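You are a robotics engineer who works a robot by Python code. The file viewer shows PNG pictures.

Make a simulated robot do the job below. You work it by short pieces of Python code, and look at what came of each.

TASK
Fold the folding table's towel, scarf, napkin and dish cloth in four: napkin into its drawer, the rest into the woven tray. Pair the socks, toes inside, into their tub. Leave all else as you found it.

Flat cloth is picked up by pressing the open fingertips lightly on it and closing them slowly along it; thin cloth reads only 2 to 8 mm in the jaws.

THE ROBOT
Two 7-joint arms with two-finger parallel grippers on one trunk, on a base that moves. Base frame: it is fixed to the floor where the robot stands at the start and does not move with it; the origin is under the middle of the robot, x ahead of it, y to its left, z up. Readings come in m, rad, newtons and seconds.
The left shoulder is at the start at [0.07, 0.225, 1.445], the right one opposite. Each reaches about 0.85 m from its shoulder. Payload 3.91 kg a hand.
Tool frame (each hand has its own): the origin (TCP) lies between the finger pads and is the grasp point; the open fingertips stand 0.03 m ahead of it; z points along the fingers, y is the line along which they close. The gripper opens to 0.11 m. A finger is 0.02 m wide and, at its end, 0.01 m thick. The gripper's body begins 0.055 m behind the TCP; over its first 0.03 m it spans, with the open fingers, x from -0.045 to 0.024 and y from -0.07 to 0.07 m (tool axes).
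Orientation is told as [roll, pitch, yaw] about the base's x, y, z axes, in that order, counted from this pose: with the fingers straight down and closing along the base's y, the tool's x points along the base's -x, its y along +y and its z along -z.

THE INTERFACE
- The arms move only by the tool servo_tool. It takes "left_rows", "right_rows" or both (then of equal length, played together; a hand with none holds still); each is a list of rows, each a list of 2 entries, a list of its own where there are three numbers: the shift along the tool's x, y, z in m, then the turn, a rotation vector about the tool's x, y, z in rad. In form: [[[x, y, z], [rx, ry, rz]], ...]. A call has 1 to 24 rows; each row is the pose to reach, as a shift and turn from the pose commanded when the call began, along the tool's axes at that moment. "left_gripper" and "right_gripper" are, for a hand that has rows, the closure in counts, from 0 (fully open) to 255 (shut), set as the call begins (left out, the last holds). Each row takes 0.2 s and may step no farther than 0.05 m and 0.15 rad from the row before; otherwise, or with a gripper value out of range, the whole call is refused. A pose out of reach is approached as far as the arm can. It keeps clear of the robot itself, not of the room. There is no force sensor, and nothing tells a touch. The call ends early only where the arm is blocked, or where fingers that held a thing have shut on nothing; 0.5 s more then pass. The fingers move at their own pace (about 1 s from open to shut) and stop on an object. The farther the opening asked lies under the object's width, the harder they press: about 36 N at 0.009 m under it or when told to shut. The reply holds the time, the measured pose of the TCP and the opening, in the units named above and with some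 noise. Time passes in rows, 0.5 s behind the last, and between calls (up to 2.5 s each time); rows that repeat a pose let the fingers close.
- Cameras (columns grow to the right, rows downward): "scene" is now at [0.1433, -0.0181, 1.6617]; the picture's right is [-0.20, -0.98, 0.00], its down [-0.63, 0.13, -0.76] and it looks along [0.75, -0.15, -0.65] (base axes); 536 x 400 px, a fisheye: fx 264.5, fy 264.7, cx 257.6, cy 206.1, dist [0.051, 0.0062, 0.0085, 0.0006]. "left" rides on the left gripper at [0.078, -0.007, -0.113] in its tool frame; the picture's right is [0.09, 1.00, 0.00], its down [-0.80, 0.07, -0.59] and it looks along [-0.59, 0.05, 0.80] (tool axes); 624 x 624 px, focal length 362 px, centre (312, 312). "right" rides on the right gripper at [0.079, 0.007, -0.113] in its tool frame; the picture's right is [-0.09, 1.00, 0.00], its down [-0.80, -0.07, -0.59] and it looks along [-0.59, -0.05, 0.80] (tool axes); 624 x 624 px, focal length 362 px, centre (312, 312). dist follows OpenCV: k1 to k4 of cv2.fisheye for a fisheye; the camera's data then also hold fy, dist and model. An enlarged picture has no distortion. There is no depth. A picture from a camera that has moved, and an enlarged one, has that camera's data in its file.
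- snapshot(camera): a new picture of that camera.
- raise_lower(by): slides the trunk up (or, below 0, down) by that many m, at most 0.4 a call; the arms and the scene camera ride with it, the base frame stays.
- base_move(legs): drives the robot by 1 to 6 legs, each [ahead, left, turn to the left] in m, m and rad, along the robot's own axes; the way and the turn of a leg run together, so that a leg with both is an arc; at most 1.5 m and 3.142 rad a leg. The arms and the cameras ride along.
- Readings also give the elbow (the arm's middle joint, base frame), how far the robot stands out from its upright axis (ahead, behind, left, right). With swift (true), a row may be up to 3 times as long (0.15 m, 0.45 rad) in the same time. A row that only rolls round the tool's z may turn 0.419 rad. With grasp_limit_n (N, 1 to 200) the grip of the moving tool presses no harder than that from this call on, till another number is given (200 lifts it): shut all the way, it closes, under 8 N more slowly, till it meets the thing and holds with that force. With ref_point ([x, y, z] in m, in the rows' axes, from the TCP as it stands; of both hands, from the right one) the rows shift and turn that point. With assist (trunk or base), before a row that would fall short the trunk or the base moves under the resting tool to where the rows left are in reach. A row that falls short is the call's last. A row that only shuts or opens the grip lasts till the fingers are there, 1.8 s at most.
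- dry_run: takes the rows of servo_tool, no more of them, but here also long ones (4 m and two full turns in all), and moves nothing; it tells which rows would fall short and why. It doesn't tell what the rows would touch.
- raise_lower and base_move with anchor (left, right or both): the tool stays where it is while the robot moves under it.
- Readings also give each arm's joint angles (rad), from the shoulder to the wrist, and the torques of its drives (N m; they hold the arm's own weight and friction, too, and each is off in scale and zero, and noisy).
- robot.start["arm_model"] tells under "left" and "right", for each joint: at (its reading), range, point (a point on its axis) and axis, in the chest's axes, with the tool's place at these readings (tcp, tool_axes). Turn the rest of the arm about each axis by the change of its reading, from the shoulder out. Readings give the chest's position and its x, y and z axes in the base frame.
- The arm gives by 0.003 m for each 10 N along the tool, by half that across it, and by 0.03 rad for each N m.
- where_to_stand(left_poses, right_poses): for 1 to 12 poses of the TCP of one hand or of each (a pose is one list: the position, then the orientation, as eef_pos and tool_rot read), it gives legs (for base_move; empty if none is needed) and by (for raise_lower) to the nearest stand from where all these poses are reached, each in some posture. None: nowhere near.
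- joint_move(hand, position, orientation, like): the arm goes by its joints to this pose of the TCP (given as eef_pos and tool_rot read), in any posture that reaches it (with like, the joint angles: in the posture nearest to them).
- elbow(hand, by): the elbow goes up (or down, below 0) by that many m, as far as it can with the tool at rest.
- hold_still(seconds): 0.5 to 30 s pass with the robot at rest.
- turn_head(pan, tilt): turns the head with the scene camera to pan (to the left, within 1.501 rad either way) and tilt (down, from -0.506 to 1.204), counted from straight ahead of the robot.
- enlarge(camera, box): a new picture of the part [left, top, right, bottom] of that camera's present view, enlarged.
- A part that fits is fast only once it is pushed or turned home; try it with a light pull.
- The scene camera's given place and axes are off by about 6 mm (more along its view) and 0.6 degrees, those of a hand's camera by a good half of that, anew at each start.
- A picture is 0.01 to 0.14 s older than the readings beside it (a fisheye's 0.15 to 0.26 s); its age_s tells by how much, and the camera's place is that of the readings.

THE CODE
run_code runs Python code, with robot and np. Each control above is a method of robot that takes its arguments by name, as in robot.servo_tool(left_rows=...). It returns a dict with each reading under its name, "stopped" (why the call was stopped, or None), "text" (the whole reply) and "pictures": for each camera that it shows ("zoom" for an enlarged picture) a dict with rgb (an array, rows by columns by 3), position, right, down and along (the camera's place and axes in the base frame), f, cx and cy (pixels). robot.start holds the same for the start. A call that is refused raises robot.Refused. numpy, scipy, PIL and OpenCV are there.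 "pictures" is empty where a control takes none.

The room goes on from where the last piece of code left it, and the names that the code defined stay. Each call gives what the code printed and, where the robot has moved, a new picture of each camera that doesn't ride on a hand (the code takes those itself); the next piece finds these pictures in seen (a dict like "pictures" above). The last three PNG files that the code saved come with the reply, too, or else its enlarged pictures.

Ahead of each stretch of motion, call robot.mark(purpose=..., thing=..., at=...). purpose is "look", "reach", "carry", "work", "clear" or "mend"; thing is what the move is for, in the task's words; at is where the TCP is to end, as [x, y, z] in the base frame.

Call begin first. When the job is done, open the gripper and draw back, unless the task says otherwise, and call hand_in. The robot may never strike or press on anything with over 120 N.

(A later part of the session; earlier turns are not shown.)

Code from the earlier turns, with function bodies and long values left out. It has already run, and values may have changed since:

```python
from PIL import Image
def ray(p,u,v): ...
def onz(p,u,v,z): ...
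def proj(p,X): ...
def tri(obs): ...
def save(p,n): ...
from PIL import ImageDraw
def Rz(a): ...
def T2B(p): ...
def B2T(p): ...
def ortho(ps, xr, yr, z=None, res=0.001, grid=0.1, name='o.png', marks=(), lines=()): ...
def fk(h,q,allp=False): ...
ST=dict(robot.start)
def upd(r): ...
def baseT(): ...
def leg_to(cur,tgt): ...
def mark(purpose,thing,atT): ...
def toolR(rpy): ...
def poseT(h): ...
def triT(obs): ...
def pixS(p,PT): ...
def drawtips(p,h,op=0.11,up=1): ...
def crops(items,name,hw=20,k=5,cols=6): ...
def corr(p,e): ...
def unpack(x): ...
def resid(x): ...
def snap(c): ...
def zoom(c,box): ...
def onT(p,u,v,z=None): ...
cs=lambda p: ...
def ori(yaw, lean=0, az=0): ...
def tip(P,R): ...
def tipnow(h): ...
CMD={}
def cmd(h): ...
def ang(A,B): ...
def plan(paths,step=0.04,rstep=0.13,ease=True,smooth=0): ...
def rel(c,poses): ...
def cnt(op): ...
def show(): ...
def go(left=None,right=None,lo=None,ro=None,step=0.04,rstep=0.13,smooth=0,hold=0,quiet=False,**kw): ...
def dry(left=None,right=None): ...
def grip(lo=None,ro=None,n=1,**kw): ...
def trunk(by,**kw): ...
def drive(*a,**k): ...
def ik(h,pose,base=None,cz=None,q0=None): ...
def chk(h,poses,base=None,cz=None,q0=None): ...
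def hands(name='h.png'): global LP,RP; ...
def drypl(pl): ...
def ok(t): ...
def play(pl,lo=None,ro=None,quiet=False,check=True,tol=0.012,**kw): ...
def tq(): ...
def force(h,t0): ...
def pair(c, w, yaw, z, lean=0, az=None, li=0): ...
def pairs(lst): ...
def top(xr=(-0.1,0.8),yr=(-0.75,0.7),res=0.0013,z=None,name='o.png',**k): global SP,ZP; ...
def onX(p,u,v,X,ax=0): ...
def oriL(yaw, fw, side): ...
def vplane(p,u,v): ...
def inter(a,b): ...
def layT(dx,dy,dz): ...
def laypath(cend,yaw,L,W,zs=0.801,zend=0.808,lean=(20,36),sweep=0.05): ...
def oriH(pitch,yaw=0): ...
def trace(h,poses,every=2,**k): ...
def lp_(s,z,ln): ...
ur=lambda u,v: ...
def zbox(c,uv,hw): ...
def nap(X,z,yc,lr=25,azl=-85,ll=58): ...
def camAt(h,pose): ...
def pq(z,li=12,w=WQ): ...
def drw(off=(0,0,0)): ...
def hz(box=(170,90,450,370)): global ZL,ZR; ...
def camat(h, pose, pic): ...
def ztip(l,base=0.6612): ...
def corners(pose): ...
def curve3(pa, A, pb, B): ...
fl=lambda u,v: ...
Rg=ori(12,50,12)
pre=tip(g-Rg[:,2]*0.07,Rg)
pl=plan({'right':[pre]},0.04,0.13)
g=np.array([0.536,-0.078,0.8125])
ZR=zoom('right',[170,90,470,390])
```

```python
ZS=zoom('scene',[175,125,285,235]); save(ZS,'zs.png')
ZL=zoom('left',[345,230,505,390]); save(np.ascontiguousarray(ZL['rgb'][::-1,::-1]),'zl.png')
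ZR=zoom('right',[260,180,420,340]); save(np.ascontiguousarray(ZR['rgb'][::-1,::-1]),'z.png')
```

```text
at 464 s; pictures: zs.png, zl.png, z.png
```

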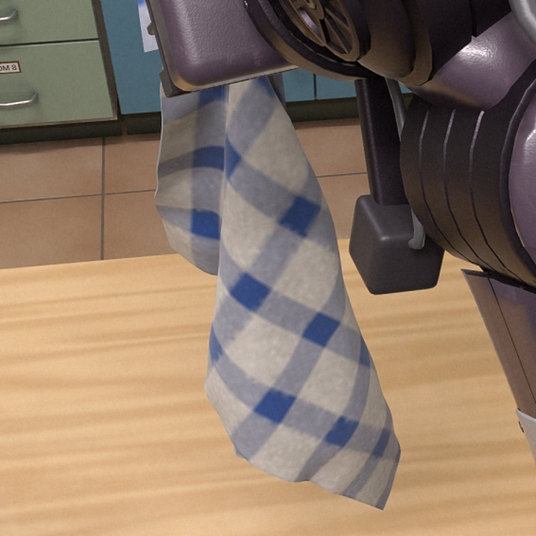

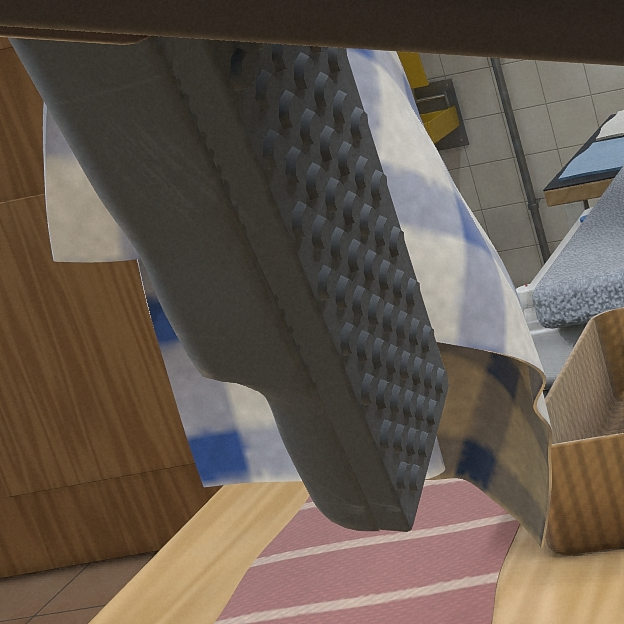

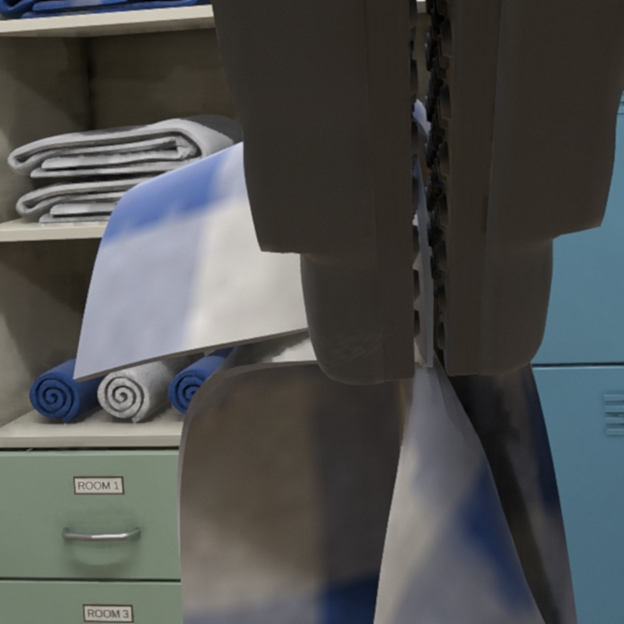

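```python
print('C3',triT([(ZS,383,508),(ZL,*fl(545,545))]))
print('C0',triT([(ZS,143,52),(ZR,*fl(76,380))]))
def ray(p,u,v):
    o=B2T(np.array(p['position'])); a=onT(p,u,v,o[2]-1) ; d=a-o; 
    M=np.array([p['right'],p['down'],p['along']]).T@[(u-p['cx'])/p['f'],(v-p['cy'])/p['f'],1]; d=B2T(np.array(p['position'])+M)-o
    return o,d/np.linalg.norm(d)
im=Image.fromarray(ZS['rgb'].copy()); dr=ImageDraw.Draw(im)
for nm,uv in[('C1',(52,262)),('C2',(203,487))]:
    o,dd=ray(ZL,*fl(*uv)); P=np.array([o+dd*t for t in np.arange(0.3,0.6,0.03)]); q=pixS(ZS,P)
    print(nm); 
    for a,b in zip(P,q): print(np.round(a,3),np.round(b)); dr.ellipse([b[0]-2,b[1]-2,b[0]+2,b[1]+2],fill=(255,0,0) if nm=='C1' else (0,255,0))
im.save('zs.png')
```

```text
C3 (array([ 0.2905, -0.0785,  0.9706]), array([0.0001, 0.0001]))
C0 (array([0.2959, 0.0252, 1.3084]), array([0.0007, 0.0007]))
Traceback (most recent call last):
  File "code15", line 8, in onT
    def onT(p,u,v,z=None): return B2T(onz(p,u,v,ZT if z is None else z))
                                      ~~~^^^^^^^^^^^^^^^^^^^^^^^^^^^^^^
  File "code4", line 14, in onz
    o,d=ray(p,u,v); return o+d*(z-o[2])/d[2]
        ~~~^^^^^^^
  File "code192", line 5, in ray
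    o=B2T(np.array(p['position'])); a=onT(p,u,v,o[2]-1) ; d=a-o;
  File "code7", line 6, in B2T
    def B2T(p): return (np.asarray(p,float)-TO)@Rz(TH)
                                                ~~^^^^
RecursionError: maximum recursion depth exceeded
at 464 s; pictures: none, as the robot has not moved
```

```python
import linecache
exec(''.join(linecache.getlines('code4')[1:12]))
def rayT(p,u,v):
    o,d=ray(p,u,v); a=B2T(o); return a,B2T(o+d)-a
print('C3',triT([(ZS,383,508),(ZL,*fl(545,545))]))
im=Image.fromarray(ZS['rgb'].copy()); dr=ImageDraw.Draw(im)
G=tipnow('right')
for nm,uv in[('C1',(52,262)),('C2',(203,487))]:
    o,dd=rayT(ZL,*fl(*uv)); P=np.array([o+dd*t for t in np.arange(0.39,0.66,0.03)]); q=pixS(ZS,P)
    print(nm); 
    for a,b in zip(P,q): print(np.round(a,3),np.round(b),round(np.linalg.norm(a-G),3)); dr.ellipse([b[0]-2,b[1]-2,b[0]+2,b[1]+2],fill=(255,0,0) if nm=='C1' else (0,255,0))
im.save('zs.png')
```

```text
C3 (array([ 0.2905, -0.0785,  0.9706]), array([0.0001, 0.0001]))
C1
[0.332 0.091 1.148] [ 61. 284.] 0.207
[0.349 0.067 1.144] [109. 265.] 0.203
[0.365 0.042 1.139] [155. 247.] 0.204
[0.382 0.018 1.135] [198. 229.] 0.208
[ 0.399 -0.007  1.131] [240. 213.] 0.217
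[ 0.416 -0.031  1.126] [280. 197.] 0.23
[ 0.432 -0.056  1.122] [318. 182.] 0.245
[ 0.449 -0.08   1.118] [354. 168.] 0.263
[ 0.466 -0.105  1.113] [389. 154.] 0.283
[ 0.483 -0.129  1.109] [422. 141.] 0.305
C2
[0.311 0.095 1.085] [ 73. 391.] 0.261
[0.326 0.071 1.075] [120. 378.] 0.262
[0.342 0.047 1.066] [163. 366.] 0.266
[0.357 0.023 1.057] [205. 355.] 0.273
[ 0.372 -0.001  1.048] [245. 344.] 0.283
[ 0.387 -0.026  1.038] [282. 333.] 0.296
[ 0.402 -0.05   1.029] [318. 323.] 0.312
[ 0.418 -0.074  1.02 ] [352. 314.] 0.329
[ 0.433 -0.098  1.011] [384. 305.] 0.348
[ 0.448 -0.122  1.001] [415. 296.] 0.369
at 464 s; pictures: zs.png
```

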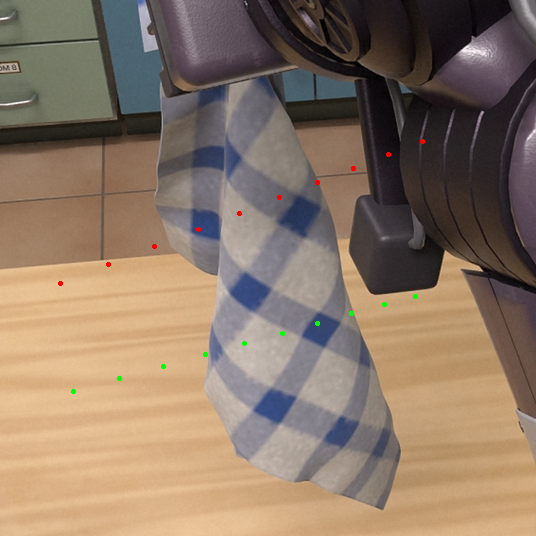

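```python
uv=pixS(snap('scene'),np.array([[0.296,0.025,1.308]]))[0]; print(uv)
ZS2=zbox('scene',uv+[8,-6],22); save(ZS2,'zs.png')
```

```text
[202.9968 134.4372]
at 464 s; pictures: zs.png
```

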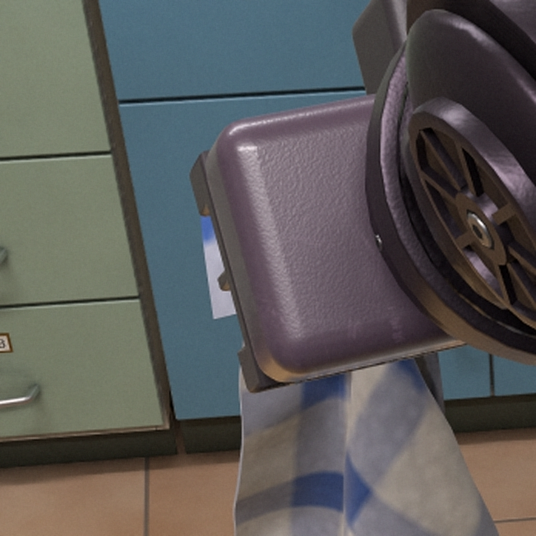

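```python
C0=np.array([0.2959,0.0252,1.3084])
RL=ori(-75,105,-75); pre=tip(C0-RL[:,2]*0.07,RL)
chk('left',[pre,tip(C0+RL[:,2]*0.02,RL)])
pl=plan({'left':[pre]},0.04,0.14); print(len(pl['left']),drypl(pl))
```

```text
left [0.271 0.119 1.283] err 0.0000 [ 0.76  0.96 -0.95  1.61 -0.02  0.85  1.21] elbow [-0.1   0.46  1.26]
left [0.293 0.035 1.306] err 0.0000 [ 0.89  0.77 -1.02  1.57 -0.08  0.68  1.18] elbow [-0.05  0.42  1.26]
10 every row is in reach
at 464 s; pictures: scene
```

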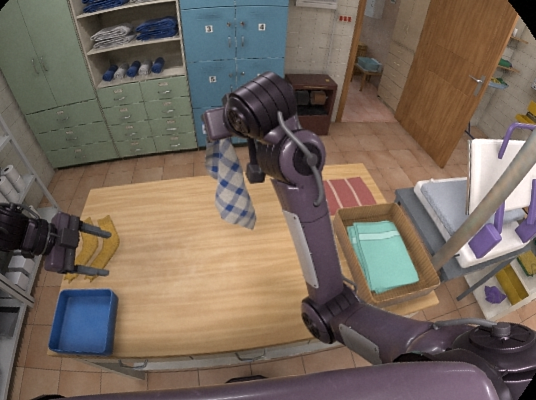

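```python
mark('reach','check cloth',C0)
play(pl,lo=0.05)
hands(); ZL=zoom('left',[160,40,460,340]); ZR=zoom('right',[260,180,420,340]); save(np.hstack([ZL['rgb'][::-1,::-1],ZR['rgb'][::-1,::-1]]),'z.png')
```

```text
left tip [0.2776 0.0891 1.2913] err [-0.0008 -0.0014  0.0009] open 0.0504 elb [-0.08  0.47  1.31] q [ 1.08  1.03 -1.45  1.64  0.4   0.8   1.46]
right tip [ 0.2903 -0.0204  1.319 ] err [0. 0. 0.] open 0.0019 elb [-0.05 -0.18  1.16] q [ 0.59 -0.14 -0.34  2.03 -0.25 -1.74  0.38]
at 467 s; pictures: scene, h.png, z.png
```

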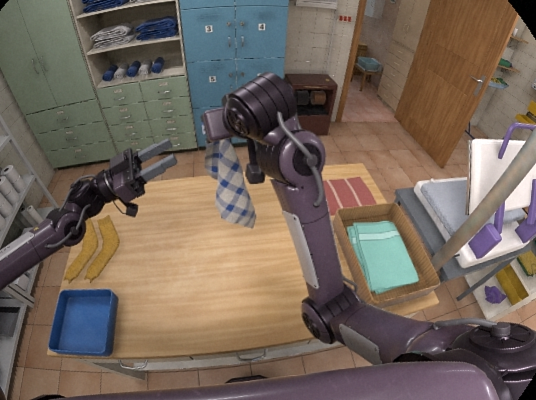

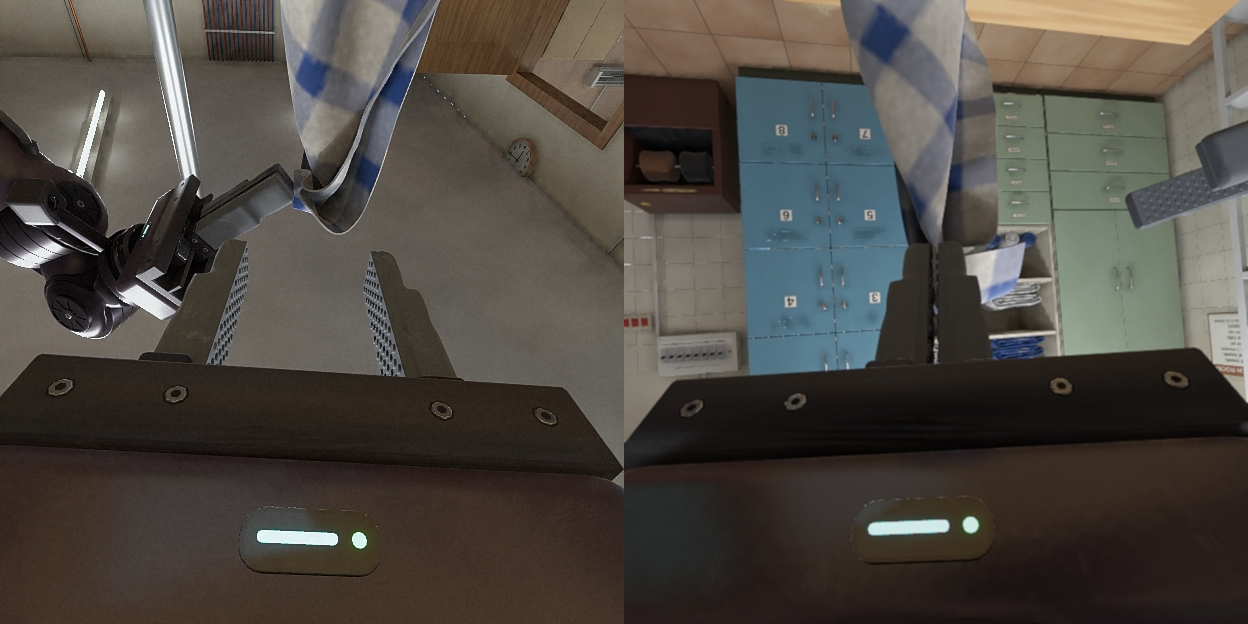

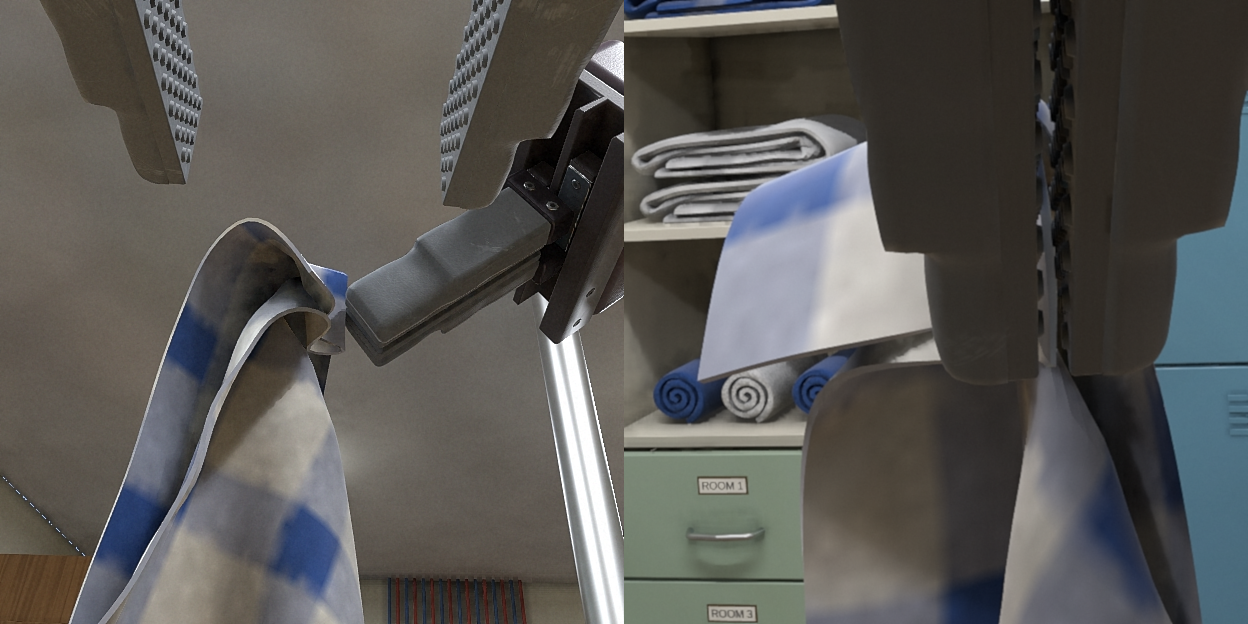

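```python
ZL=zoom('left',[270,160,360,250]); save(np.ascontiguousarray(ZL['rgb'][::-1,::-1]),'z.png')
P0=np.array([C0]); print(fl(*pixS(ZL,P0)[0]))
im=Image.fromarray(np.ascontiguousarray(ZL['rgb'][::-1,::-1])); dr=ImageDraw.Draw(im)
for nm,uv in[('C0',(76,380)),('u1',(103,238)),('u2',(135,186)),('u3',(215,153)),('l1',(185,352)),('l2',(300,331))]:
    o,dd=rayT(ZR,*fl(*uv)); P=np.array([o+dd*t for t in np.arange(0.15,0.24,0.01)]); q=623-pixS(ZL,P)
    dr.line([tuple(x) for x in q],fill=(255,0,0)); dr.text(tuple(q[0]),nm,fill=(255,255,0))
im.save('z.png')
```

```text
(np.float64(332.37153862306945), np.float64(288.62240252913216))
at 467 s; pictures: z.png
```

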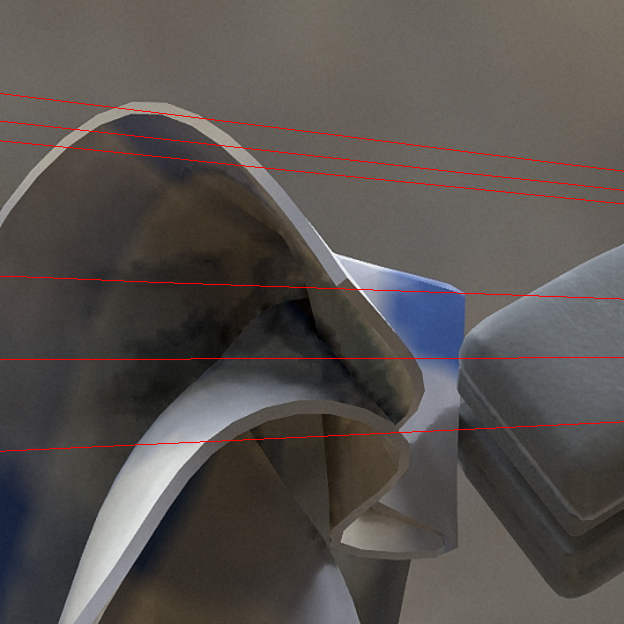

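```python
c0=triT([(ZR,*fl(76,380)),(ZL,*fl(343,287))]); print('C0',c0)
u1=triT([(ZR,*fl(103,238)),(ZL,*fl(263,172))]); print('u1',u1)
u2=triT([(ZR,*fl(135,186)),(ZL,*fl(228,138))]); print('u2',u2)
l1=triT([(ZR,*fl(185,352)),(ZL,*fl(408,358))]); print('l1',l1)
l2=triT([(ZR,*fl(300,331)),(ZL,*fl(405,430))]); print('l2',l2)
a=u1[0]-c0[0]; b=l1[0]-c0[0]; a/=np.linalg.norm(a); b/=np.linalg.norm(b); n=np.cross(a,b); n/=np.linalg.norm(n); print(a,b,np.degrees(np.arccos(a@b)),n)
```

```text
C0 (array([0.2949, 0.0254, 1.3083]), array([0.0001, 0.0001]))
u1 (array([0.3041, 0.0239, 1.324 ]), array([0.001, 0.001]))
u2 (array([0.309 , 0.0212, 1.3303]), array([0.0007, 0.0007]))
l1 (array([0.2929, 0.0099, 1.3117]), array([0., 0.]))
l2 (array([ 0.2963, -0.0036,  1.3133]), array([0.0001, 0.0001]))
[ 0.5039 -0.0822  0.8599] [-0.125  -0.9691  0.2126] 78.49831020092087 [ 0.8326 -0.219  -0.5088]
at 467 s; pictures: none, as the robot has not moved
```

```python
def frame(z,y):
    z=np.array(z,float); z/=np.linalg.norm(z); y=np.array(y,float); y-=z*(y@z); y/=np.linalg.norm(y); return np.stack([np.cross(y,z),y,z],1)
C0=c0[0]; RL=frame((0.15,-0.84,0.52),(0.92,-0.08,-0.36))
g=C0+0.0235*np.array([0.245,-0.68,0.69])
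chk('left',[tip(g,RL)])
go(left=[tip(g-RL[:,2]*0.05,RL),tip(g,RL)],lo=0.03,step=0.02,smooth=1)
ZL=zoom('left',[220,130,420,330]); ZR=zoom('right',[280,180,440,340]); save(np.hstack([ZL['rgb'][::-1,::-1],ZR['rgb'][::-1,::-1]]),'z.png')
```

```text
left [0.296 0.035 1.309] err 0.0000 [ 0.9   0.63 -1.18  1.37  0.42  0.91  1.89] elbow [-0.03  0.39  1.24]
left tip [0.2992 0.0091 1.3255] err [-0.0015 -0.0004  0.0009] open 0.0305 elb [-0.03  0.39  1.25] q [ 0.94  0.66 -1.25  1.42  0.49  0.87  1.92]
right tip [ 0.2902 -0.0206  1.319 ] err [0. 0. 0.] open 0.0019 elb [-0.05 -0.18  1.16] q [ 0.6  -0.14 -0.35  2.03 -0.25 -1.74  0.38]
at 470 s; pictures: scene, z.png
```

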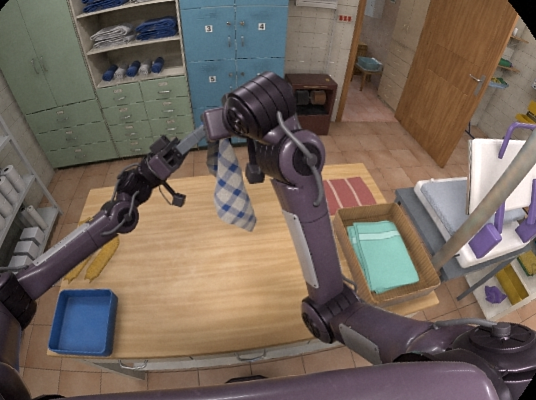

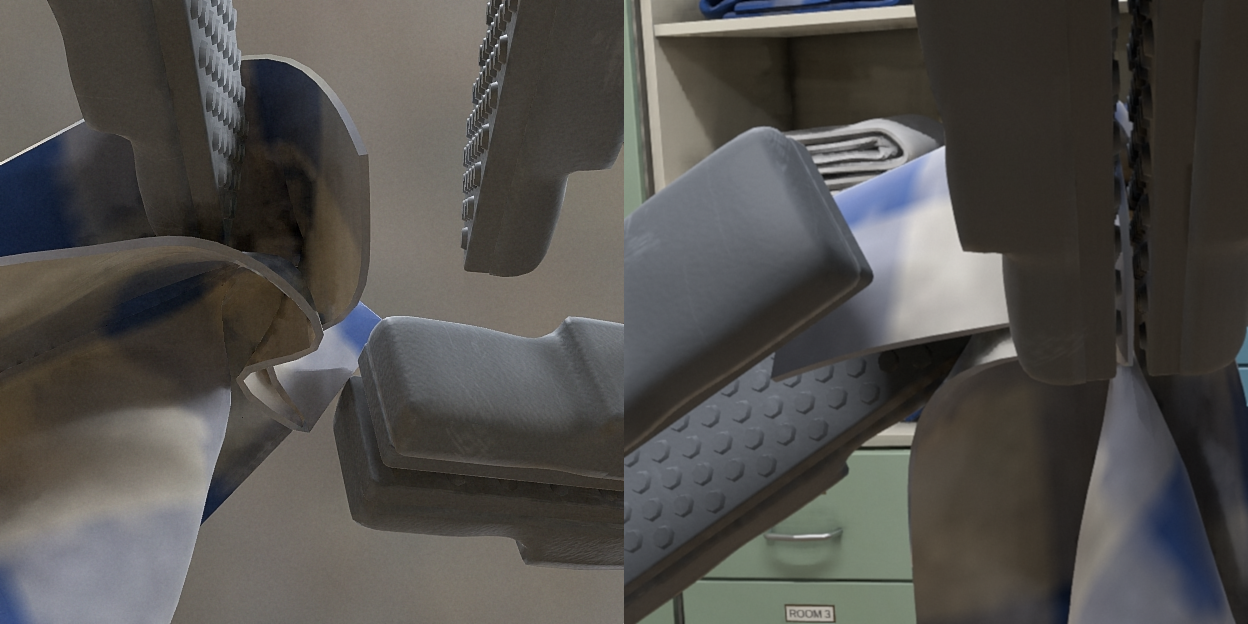

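```python
grip(lo=0,grasp_limit_n=25); grip(lo=0,quiet=True); print(ST['left_gripper_opening'] if 'left_gripper_opening' in ST else [k for k in ST if 'open' in k])
ZL=zoom('left',[220,130,420,330]); ZR=zoom('right',[280,180,440,340]); save(np.hstack([ZL['rgb'][::-1,::-1],ZR['rgb'][::-1,::-1]]),'z.png')
r0=cmd('right'); l0=cmd('left')
Rp=[(r0[0]-r0[1][:,2]*0.04+[0,-0.02,0],r0[1]),tip((0.19,-0.16,1.25),ori(25,52,25)),tip((0.13,-0.23,1.10),ori(55,52,55))]
Lp=[l0,tip((0.27,0.03,1.32),ori(-80,85,-80)),tip((0.24,0.05,1.31),ori(-85,45,-85))]
pl=plan({'left':Lp,'right':Rp},0.04,0.13,smooth=1); print(len(pl['left']),drypl(pl))
```

```text
left tip [0.2994 0.0093 1.3258] err [-0.0014 -0.0002  0.0013] open 0.0019 elb [-0.03  0.39  1.25] q [ 0.94  0.66 -1.25  1.42  0.49  0.87  1.93]
right tip [ 0.2901 -0.0204  1.3191] err [0. 0. 0.] open 0.0019 elb [-0.05 -0.18  1.16] q [ 0.6  -0.14 -0.35  2.03 -0.25 -1.74  0.38]
['left_opening', 'right_opening']
14 right hand would fall short: row 1, 2, 3, 4, 5, 6, 7, 8, 9, 10, 11, 12, 13, 14 (row 1: the arm would meet the robot's body; short by 0.021 m and 0.0 rad; another posture of the arm reaches the last pose; with assist the robot looks for a place from which the rows are in reach)
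at 474 s; pictures: scene, z.png
```

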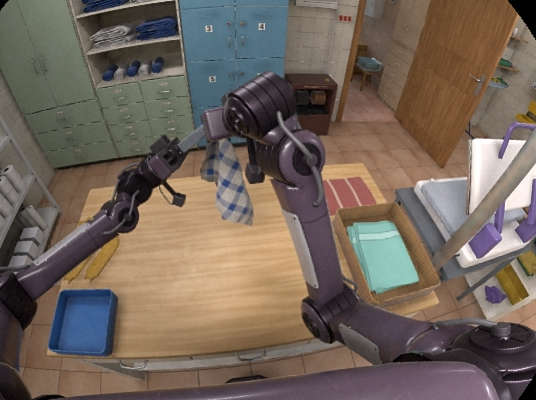

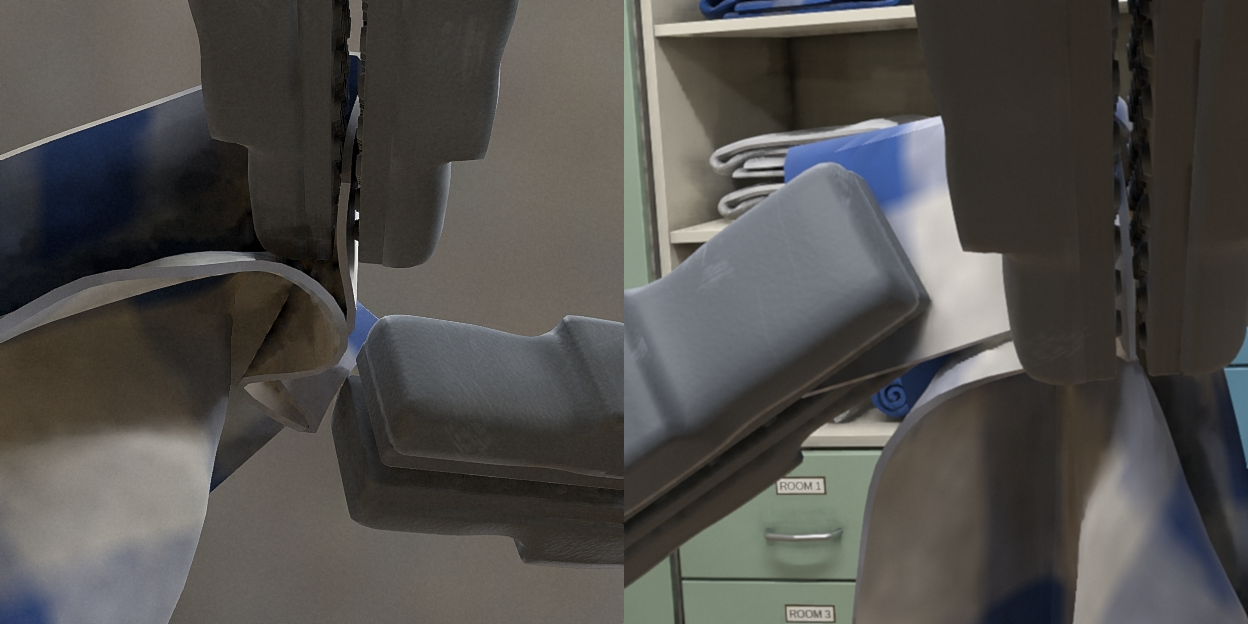

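```python
Rp=[tip((0.265,-0.05,1.345),ori(17,64,17)),tip((0.20,-0.17,1.28),ori(30,70,30)),tip((0.14,-0.23,1.09),ori(55,60,55))]
pl=plan({'left':Lp,'right':Rp},0.04,0.13,smooth=1); t=drypl(pl); print(len(pl['left']),t)
if ok(t):
    mark('clear','check cloth',(0.13,-0.25,1.10))
    grip(ro=0.035,quiet=True)
    play(pl,ro=0.05)
    hands(); ZS=zoom('scene',[140,110,290,260]); save(ZS,'zs.png')
```

```text
15 right hand would fall short: row 3, 8, 9, 10, 11, 12, 13, 14, 15 (row 3: the arm would meet the robot's body; short by 0.01 m and 0.017 rad; another posture of the arm reaches the last pose; with assist the robot looks for a place from which the rows are in reach)
at 474 s; pictures: scene
```

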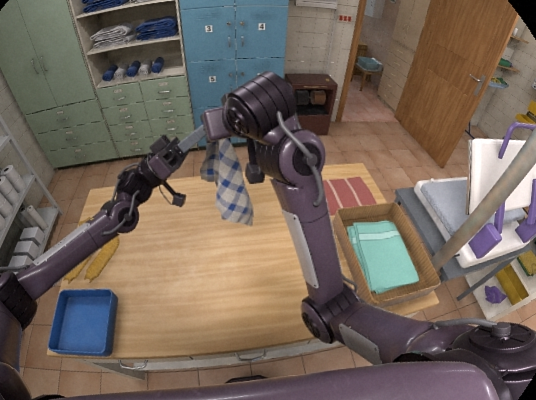

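```python
for Rp in ([tip((0.285,-0.08,1.335),ori(20,62,20)),tip((0.25,-0.20,1.25),ori(35,66,35)),tip((0.17,-0.25,1.08),ori(60,58,60))],
           [tip((0.285,-0.08,1.335),ori(35,62,30)),tip((0.25,-0.20,1.25),ori(55,60,50)),tip((0.17,-0.25,1.08),ori(70,55,70))]):
    pl=plan({'left':Lp,'right':Rp},0.04,0.13,smooth=1); t=drypl(pl); print(len(pl['left']),t)
    if ok(t): break
```

```text
14 right hand would fall short: row 2, 3, 8, 9, 10, 11, 12, 13, 14 (row 2: the arm would meet the robot's body; short by 0.024 m and 0.105 rad; another posture of the arm reaches the last pose; with assist the robot looks for a place from which the rows are in reach)
16 right hand would fall short: row 1, 2, 3, 4, 5, 6, 7, 8, 9, 10, 11, 12, 13, 14, 15, 16 (row 1: the arm would meet the robot's body; short by 0.011 m and 0.052 rad; another posture of the arm reaches the last pose; with assist the robot looks for a place from which the rows are in reach)
at 474 s; pictures: scene
```

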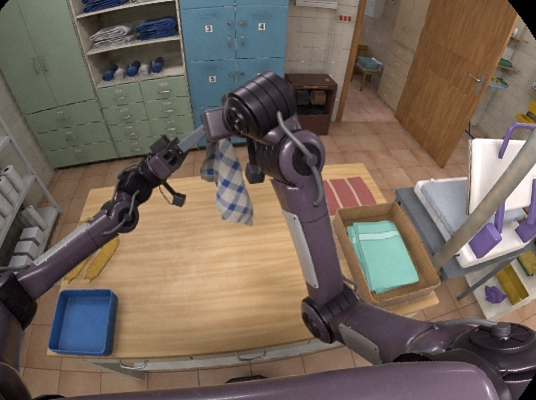

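```python
Lp=[tip((0.292,0.06,1.315),RL),tip((0.26,0.085,1.31),ori(-80,85,-80)),tip((0.24,0.07,1.31),ori(-85,45,-85))]
pl=plan({'left':Lp},0.04,0.13,smooth=1); print(len(pl['left']),drypl(pl))
for Rp in ([tip((0.29,-0.03,1.319),r0[1])],[tip((0.29,-0.10,1.30),r0[1])],[tip((0.27,-0.15,1.22),ori(20,55,20))],[tip((0.27,-0.15,1.22),ori(20,55,20)),tip((0.17,-0.25,1.08),ori(60,58,60))]):
    print(drypl(plan({'right':Rp},0.04,0.13)))
```

```text
14 every row is in reach
every row is in reach
right hand would fall short: row 1, 2, 3 (row 1: the arm would meet the robot's body; short by 0.016 m and 0.0 rad; another posture of the arm reaches the last pose; with assist the robot looks for a place from which the rows are in reach)
right hand would fall short: row 3, 5, 6 (row 3: the arm would meet the robot's body; short by 0.033 m and 0.017 rad; another posture of the arm reaches the last pose; with assist the robot looks for a place from which the rows are in reach)
right hand would fall short: row 2, 4, 6, 7, 8, 9, 10, 11 (row 2: the arm would meet the robot's body; short by 0.006 m and 0.0 rad; another posture of the arm reaches the last pose; with assist the robot looks for a place from which the rows are in reach)
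at 474 s; pictures: scene
```

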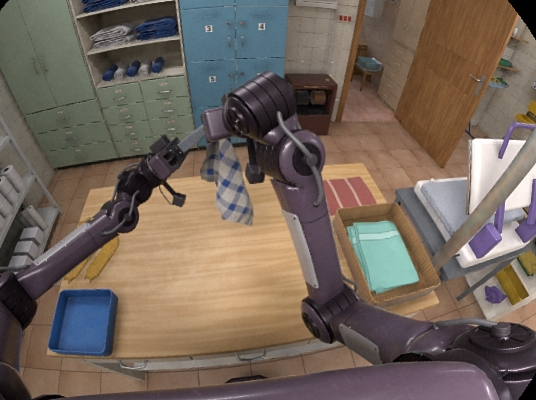

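```python
mark('clear','check cloth',(0.267,-0.032,1.337))
go(right=tip((0.291,-0.027,1.319),r0[1]),ro=0.014,hold=2,quiet=True)
mark('carry','check cloth',(0.24,0.09,1.33))
play(pl,quiet=True)
mark('reach','check cloth',(0.14,-0.25,1.10))
r=upd(robot.elbow(hand='right',by=0.2)); print(r['stopped']); CMD.pop('right',None); show()
ZS=zoom('scene',[130,110,280,260]); save(ZS,'zs.png')
```

```text
None
left tip [0.2385 0.0694 1.3114] err [-0.0015 -0.0006  0.0014] open 0.0019 elb [-0.04  0.44  1.49] q [ 2.08  0.85 -1.84  1.68 -0.85  0.74  1.29]
right tip [ 0.2911 -0.0272  1.3193] err [0. 0. 0.] open 0.0139 elb [-0.05 -0.17  1.16] q [ 0.59 -0.15 -0.32  2.04 -0.26 -1.74  0.36]
at 479 s; pictures: scene, zs.png
```

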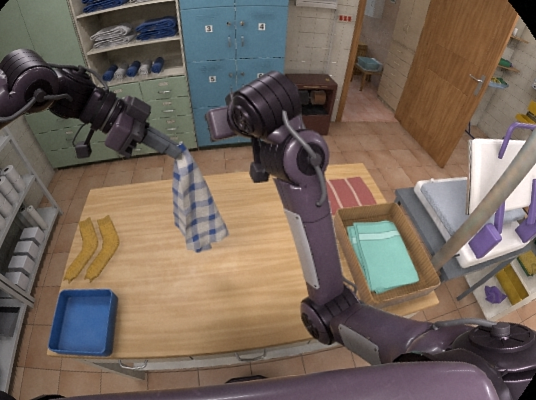

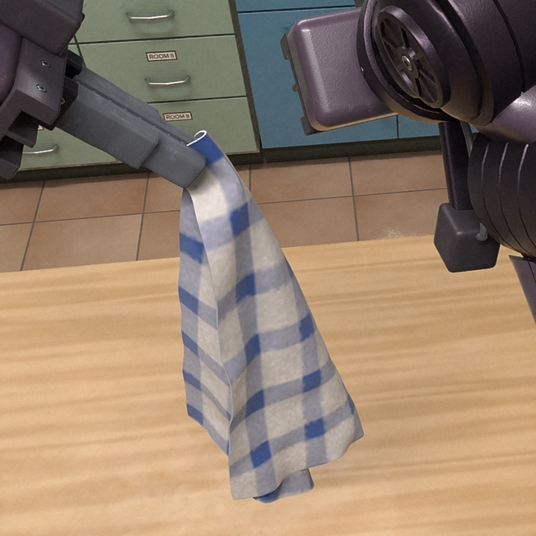

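```python
RV=tip((0.15,-0.20,1.02),ori(75,60,75))
q=chk('right',[RV],q0=[1.08,1.03,-1.45,1.64,0.4,0.8,1.46])
for Rp in ([tip((0.325,-0.03,1.36),ori(15,72,15)),tip((0.30,-0.14,1.27),ori(35,75,30)),tip((0.22,-0.21,1.12),ori(60,68,55)),RV],
           [tip((0.33,-0.03,1.30),ori(15,62,15)),tip((0.32,-0.12,1.15),ori(30,62,30)),tip((0.24,-0.20,1.06),ori(55,62,55)),RV],
           [tip((0.31,-0.03,1.22),ori(15,55,15)),tip((0.28,-0.14,1.10),ori(35,58,35)),RV]):
    pl=plan({'right':Rp},0.04,0.13,smooth=1); t=drypl(pl); print(len(pl['right']),t)
```

```text
right [ 0.143 -0.225  1.035] err 0.0000 [ 1.11  1.35 -1.76  1.78 -0.28  0.6   0.79] elbow [-0.15 -0.52  1.35]
15 right hand would fall short: row 6 (row 6: the arm would meet the robot's body; short by 0.04 m and 0.087 rad; another posture of the arm reaches the last pose; with assist the robot looks for a place from which the rows are in reach)
14 every row is in reach
14 every row is in reach
at 482 s; pictures: scene
```

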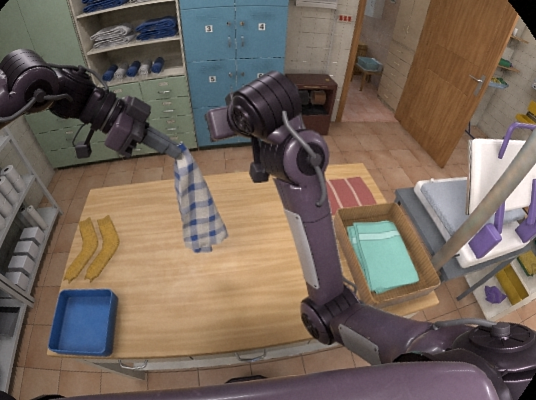

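```python
Lp=[tip((0.24,0.075,1.30),ori(-120,35,-95)),tip((0.24,0.08,1.28),ori(-165,22,-95)),tip((0.24,0.08,1.27),ori(-210,15,-90))]
pl=plan({'left':Lp,'right':Rp},0.04,0.13,smooth=1); t=drypl(pl); print(len(pl['left']),t)
if ok(t):
    mark('reach','check cloth',RV[0])
    play(pl,ro=0.05)
    upd(robot.hold_still(seconds=1.0))
    hands(); ZS=zoom('scene',[130,120,280,270]); save(ZS,'zs.png')
```

```text
19 every row is in reach
left tip [0.238  0.0791 1.2715] err [-0.0019 -0.0009  0.0015] open 0.0019 elb [-0.03  0.32  1.59] q [ 2.38  0.39 -2.26  1.55 -0.93  0.85 -0.84]
right tip [ 0.1514 -0.1998  1.0185] err [ 0.0015  0.0001 -0.0016] open 0.0499 elb [-0.2  -0.42  1.16] q [ 0.01  0.68  0.1   1.62 -1.44  0.13  0.22]
at 489 s; pictures: scene, h.png, zs.png
```

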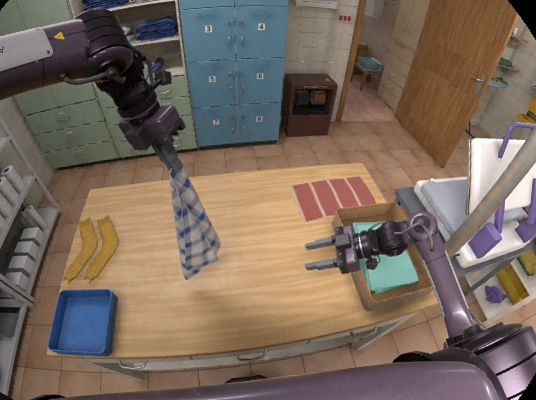

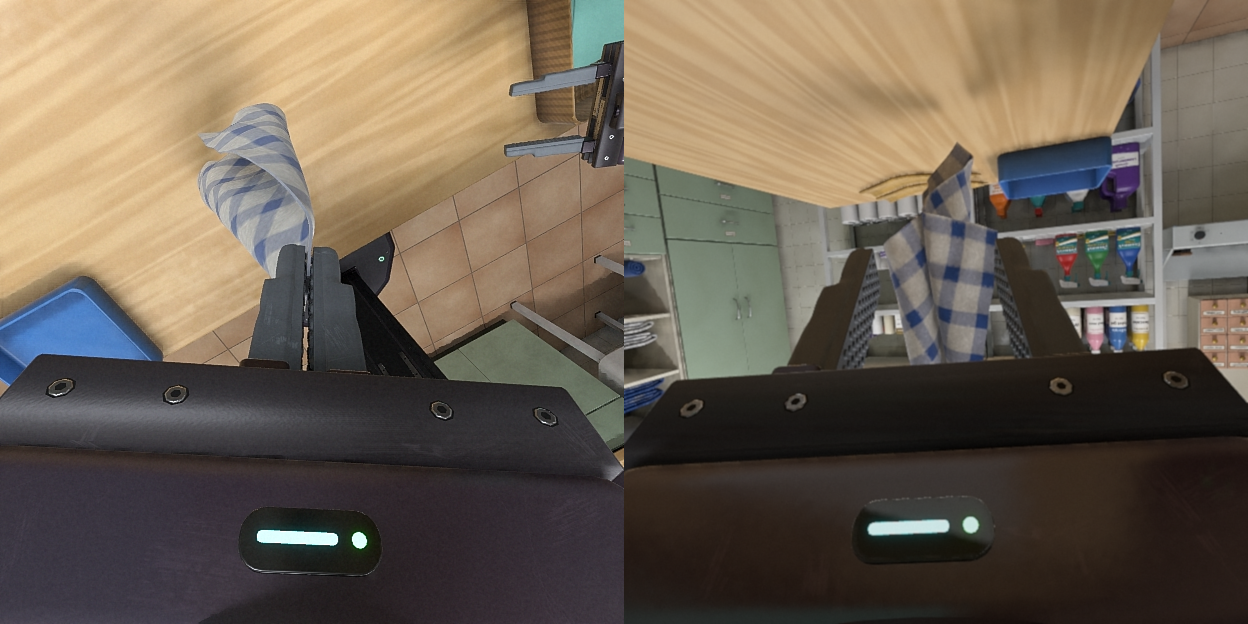

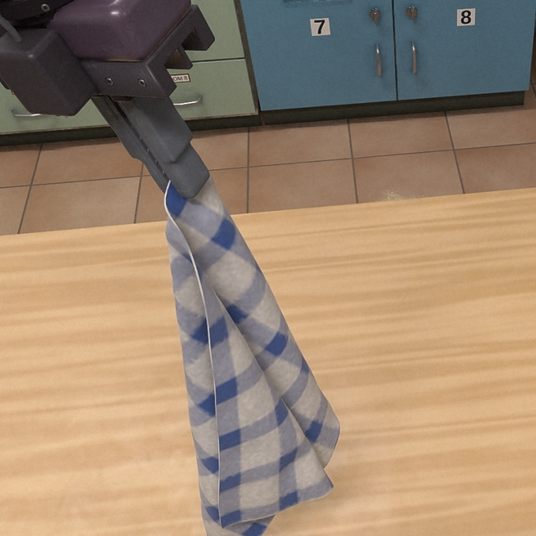

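```python
ZS=zoom('scene',[170,225,235,290]); ZR=zoom('right',[240,130,400,290]); save(ZS,'zs.png'); save(np.ascontiguousarray(ZR['rgb'][::-1,::-1]),'z.png')
```

```text
at 492 s; pictures: zs.png, z.png
```

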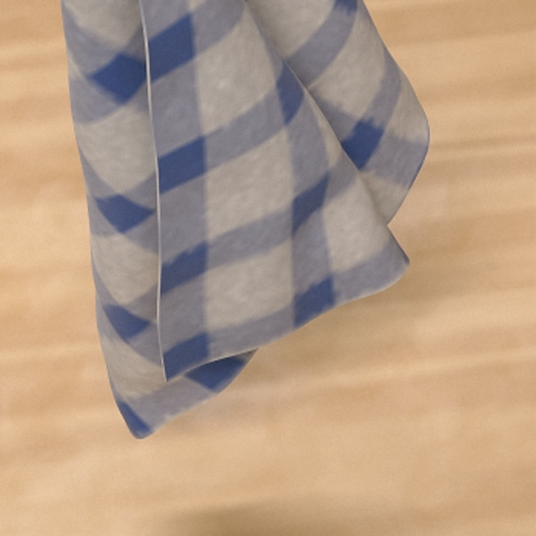

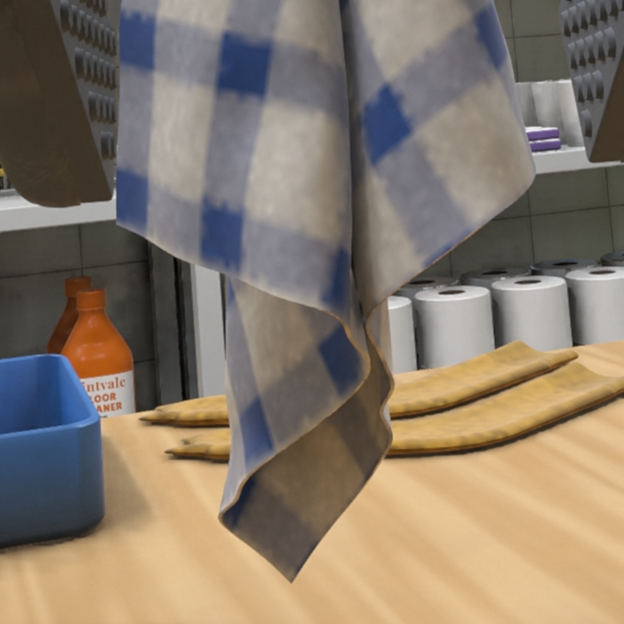

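```python
C1=triT([(ZS,165,381),(ZR,*fl(117,222))]); print(C1)
b1=triT([(ZS,208,361),(ZR,*fl(148,237))]); b2=triT([(ZS,294,326),(ZR,*fl(201,262))]); u1=triT([(ZS,161,293),(ZR,*fl(119,62))]); u2=triT([(ZS,157,190),(ZR,*fl(121,5))])
print(b1,b2,u1)
C1=C1[0]; a=u1[0]-C1; b=b2[0]-C1; print(np.linalg.norm(a),np.linalg.norm(b)); a/=np.linalg.norm(a); b/=np.linalg.norm(b); n=np.cross(a,b); n/=np.linalg.norm(n); print(a,b,n, np.linalg.norm(C1-tipnow('left')))
print('lobe',triT([(ZS,140,438),(ZR,*fl(221,517))]))
```

```text
(array([0.168 , 0.1073, 0.9791]), array([0.0018, 0.0018]))
(array([0.1756, 0.0938, 0.9748]), array([0.0016, 0.0016])) (array([0.1871, 0.0654, 0.9691]), array([0.0006, 0.0006])) (array([0.1712, 0.0991, 1.0301]), array([0.0011, 0.0011]))
0.05175403365922317 0.047121332748554554
[ 0.0618 -0.1584  0.9854] [ 0.4053 -0.8892 -0.2122] [0.9107 0.4129 0.0093] 0.30199533627300074
lobe (array([0.2011, 0.1373, 0.8747]), array([0.0022, 0.0022]))
at 492 s; pictures: none, as the robot has not moved
```

```python
G=cmd('left')[0]+cmd('left')[1][:,2]*0.03; Gn=np.array([0.29,0.06,1.27]); Q=Rz(np.radians(75))
C1p=Gn+Q@(C1-G); bp=Q@b; print(C1p,bp,np.degrees(np.arctan2(bp[1],bp[0])))
RR=ori(10,102,10)
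Lp=[tip(0.5*(G+Gn),Rz(np.radians(37))@cmd('left')[1]),tip(Gn,Q@cmd('left')[1])]
Rp=[tip((0.13,-0.12,1.0),ori(45,80,45)),tip(C1p-RR[:,2]*0.075,RR)]
pl=plan({'left':Lp,'right':Rp},0.04,0.11,smooth=1); t=drypl(pl); print(len(pl['left']),t)
if ok(t):
    mark('reach','check cloth',C1p)
    play(pl,ro=0.04)
    upd(robot.hold_still(seconds=1.0))
    SP=snap('scene'); ZS=zbox('scene',pixS(SP,np.array([C1p]))[0],35); RP=snap('right'); ZR=zbox('right',pixS(RP,np.array([C1p]))[0],130); save(ZS,'zs.png'); save(np.ascontiguousarray(ZR['rgb'][::-1,::-1]),'z.png')
```

```text
[ 0.245  -0.0025  0.9791] [ 0.9638  0.1614 -0.2122] 9.50574028433894
14 every row is in reach
left tip [0.2882 0.0603 1.2709] err [-0.0017  0.0004  0.0009] open 0.0019 elb [0.01 0.29 1.56] q [ 2.24  0.27 -2.04  1.43 -1.21  0.47  0.37]
right tip [ 0.1728 -0.0146  0.9633] err [ 0.      0.0004 -0.0002] open 0.0406 elb [-0.32 -0.19  1.11] q [-0.37 -0.1  -0.4   1.38  0.15  0.74 -0.16]
at 499 s; pictures: scene, zs.png, z.png
```

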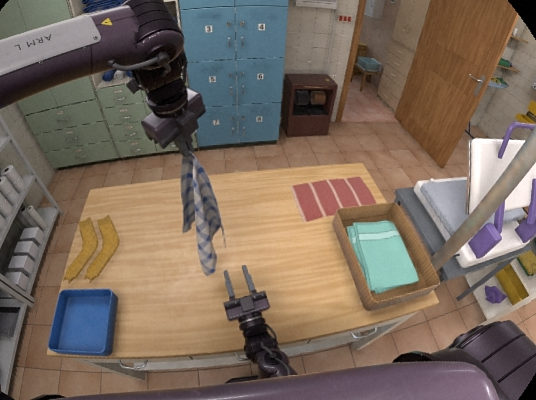

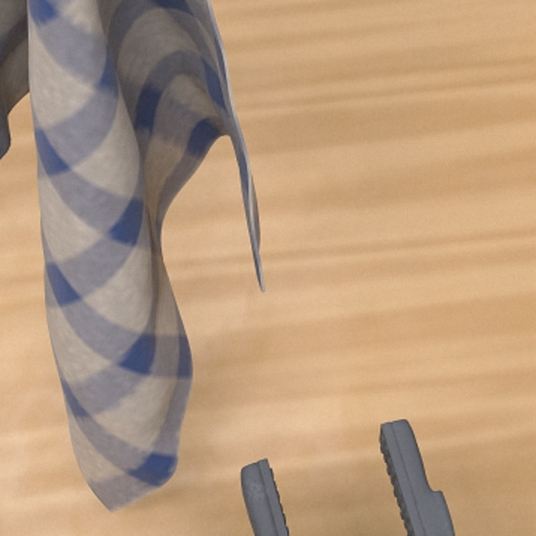

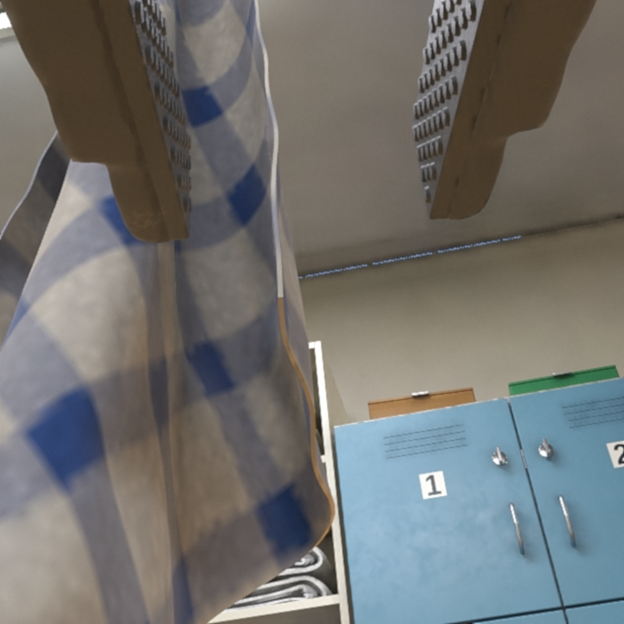

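```python
C1=triT([(ZS,263,291),(ZR,*fl(281,297))]); print(C1); C1=C1[0]
g=C1+0.024*bp+np.array([0,0,0.012])
go(right=[tip(g,RR)],step=0.025,quiet=True)
grip(ro=0,grasp_limit_n=25); grip(ro=0,quiet=True)
ZR=zoom('right',[220,130,420,330]); save(np.ascontiguousarray(ZR['rgb'][::-1,::-1]),'z.png'); SP=snap('scene'); ZS=zbox('scene',pixS(SP,np.array([C1]))[0],35); save(ZS,'zs.png'); print(ST['right_opening'])
```

```text
(array([0.2332, 0.0029, 0.977 ]), array([0., 0.]))
left tip [0.2883 0.0607 1.2709] err [-0.0016  0.0008  0.0009] open 0.0019 elb [0.01 0.29 1.56] q [ 2.24  0.27 -2.03  1.44 -1.21  0.47  0.37]
right tip [0.2566 0.0073 0.9827] err [ 0.0003  0.0005 -0.0012] open 0.0019 elb [-0.25 -0.18  1.09] q [-0.13 -0.13 -0.46  1.24  0.28  0.63 -0.06]
0.0019
at 505 s; pictures: scene, z.png, zs.png
```

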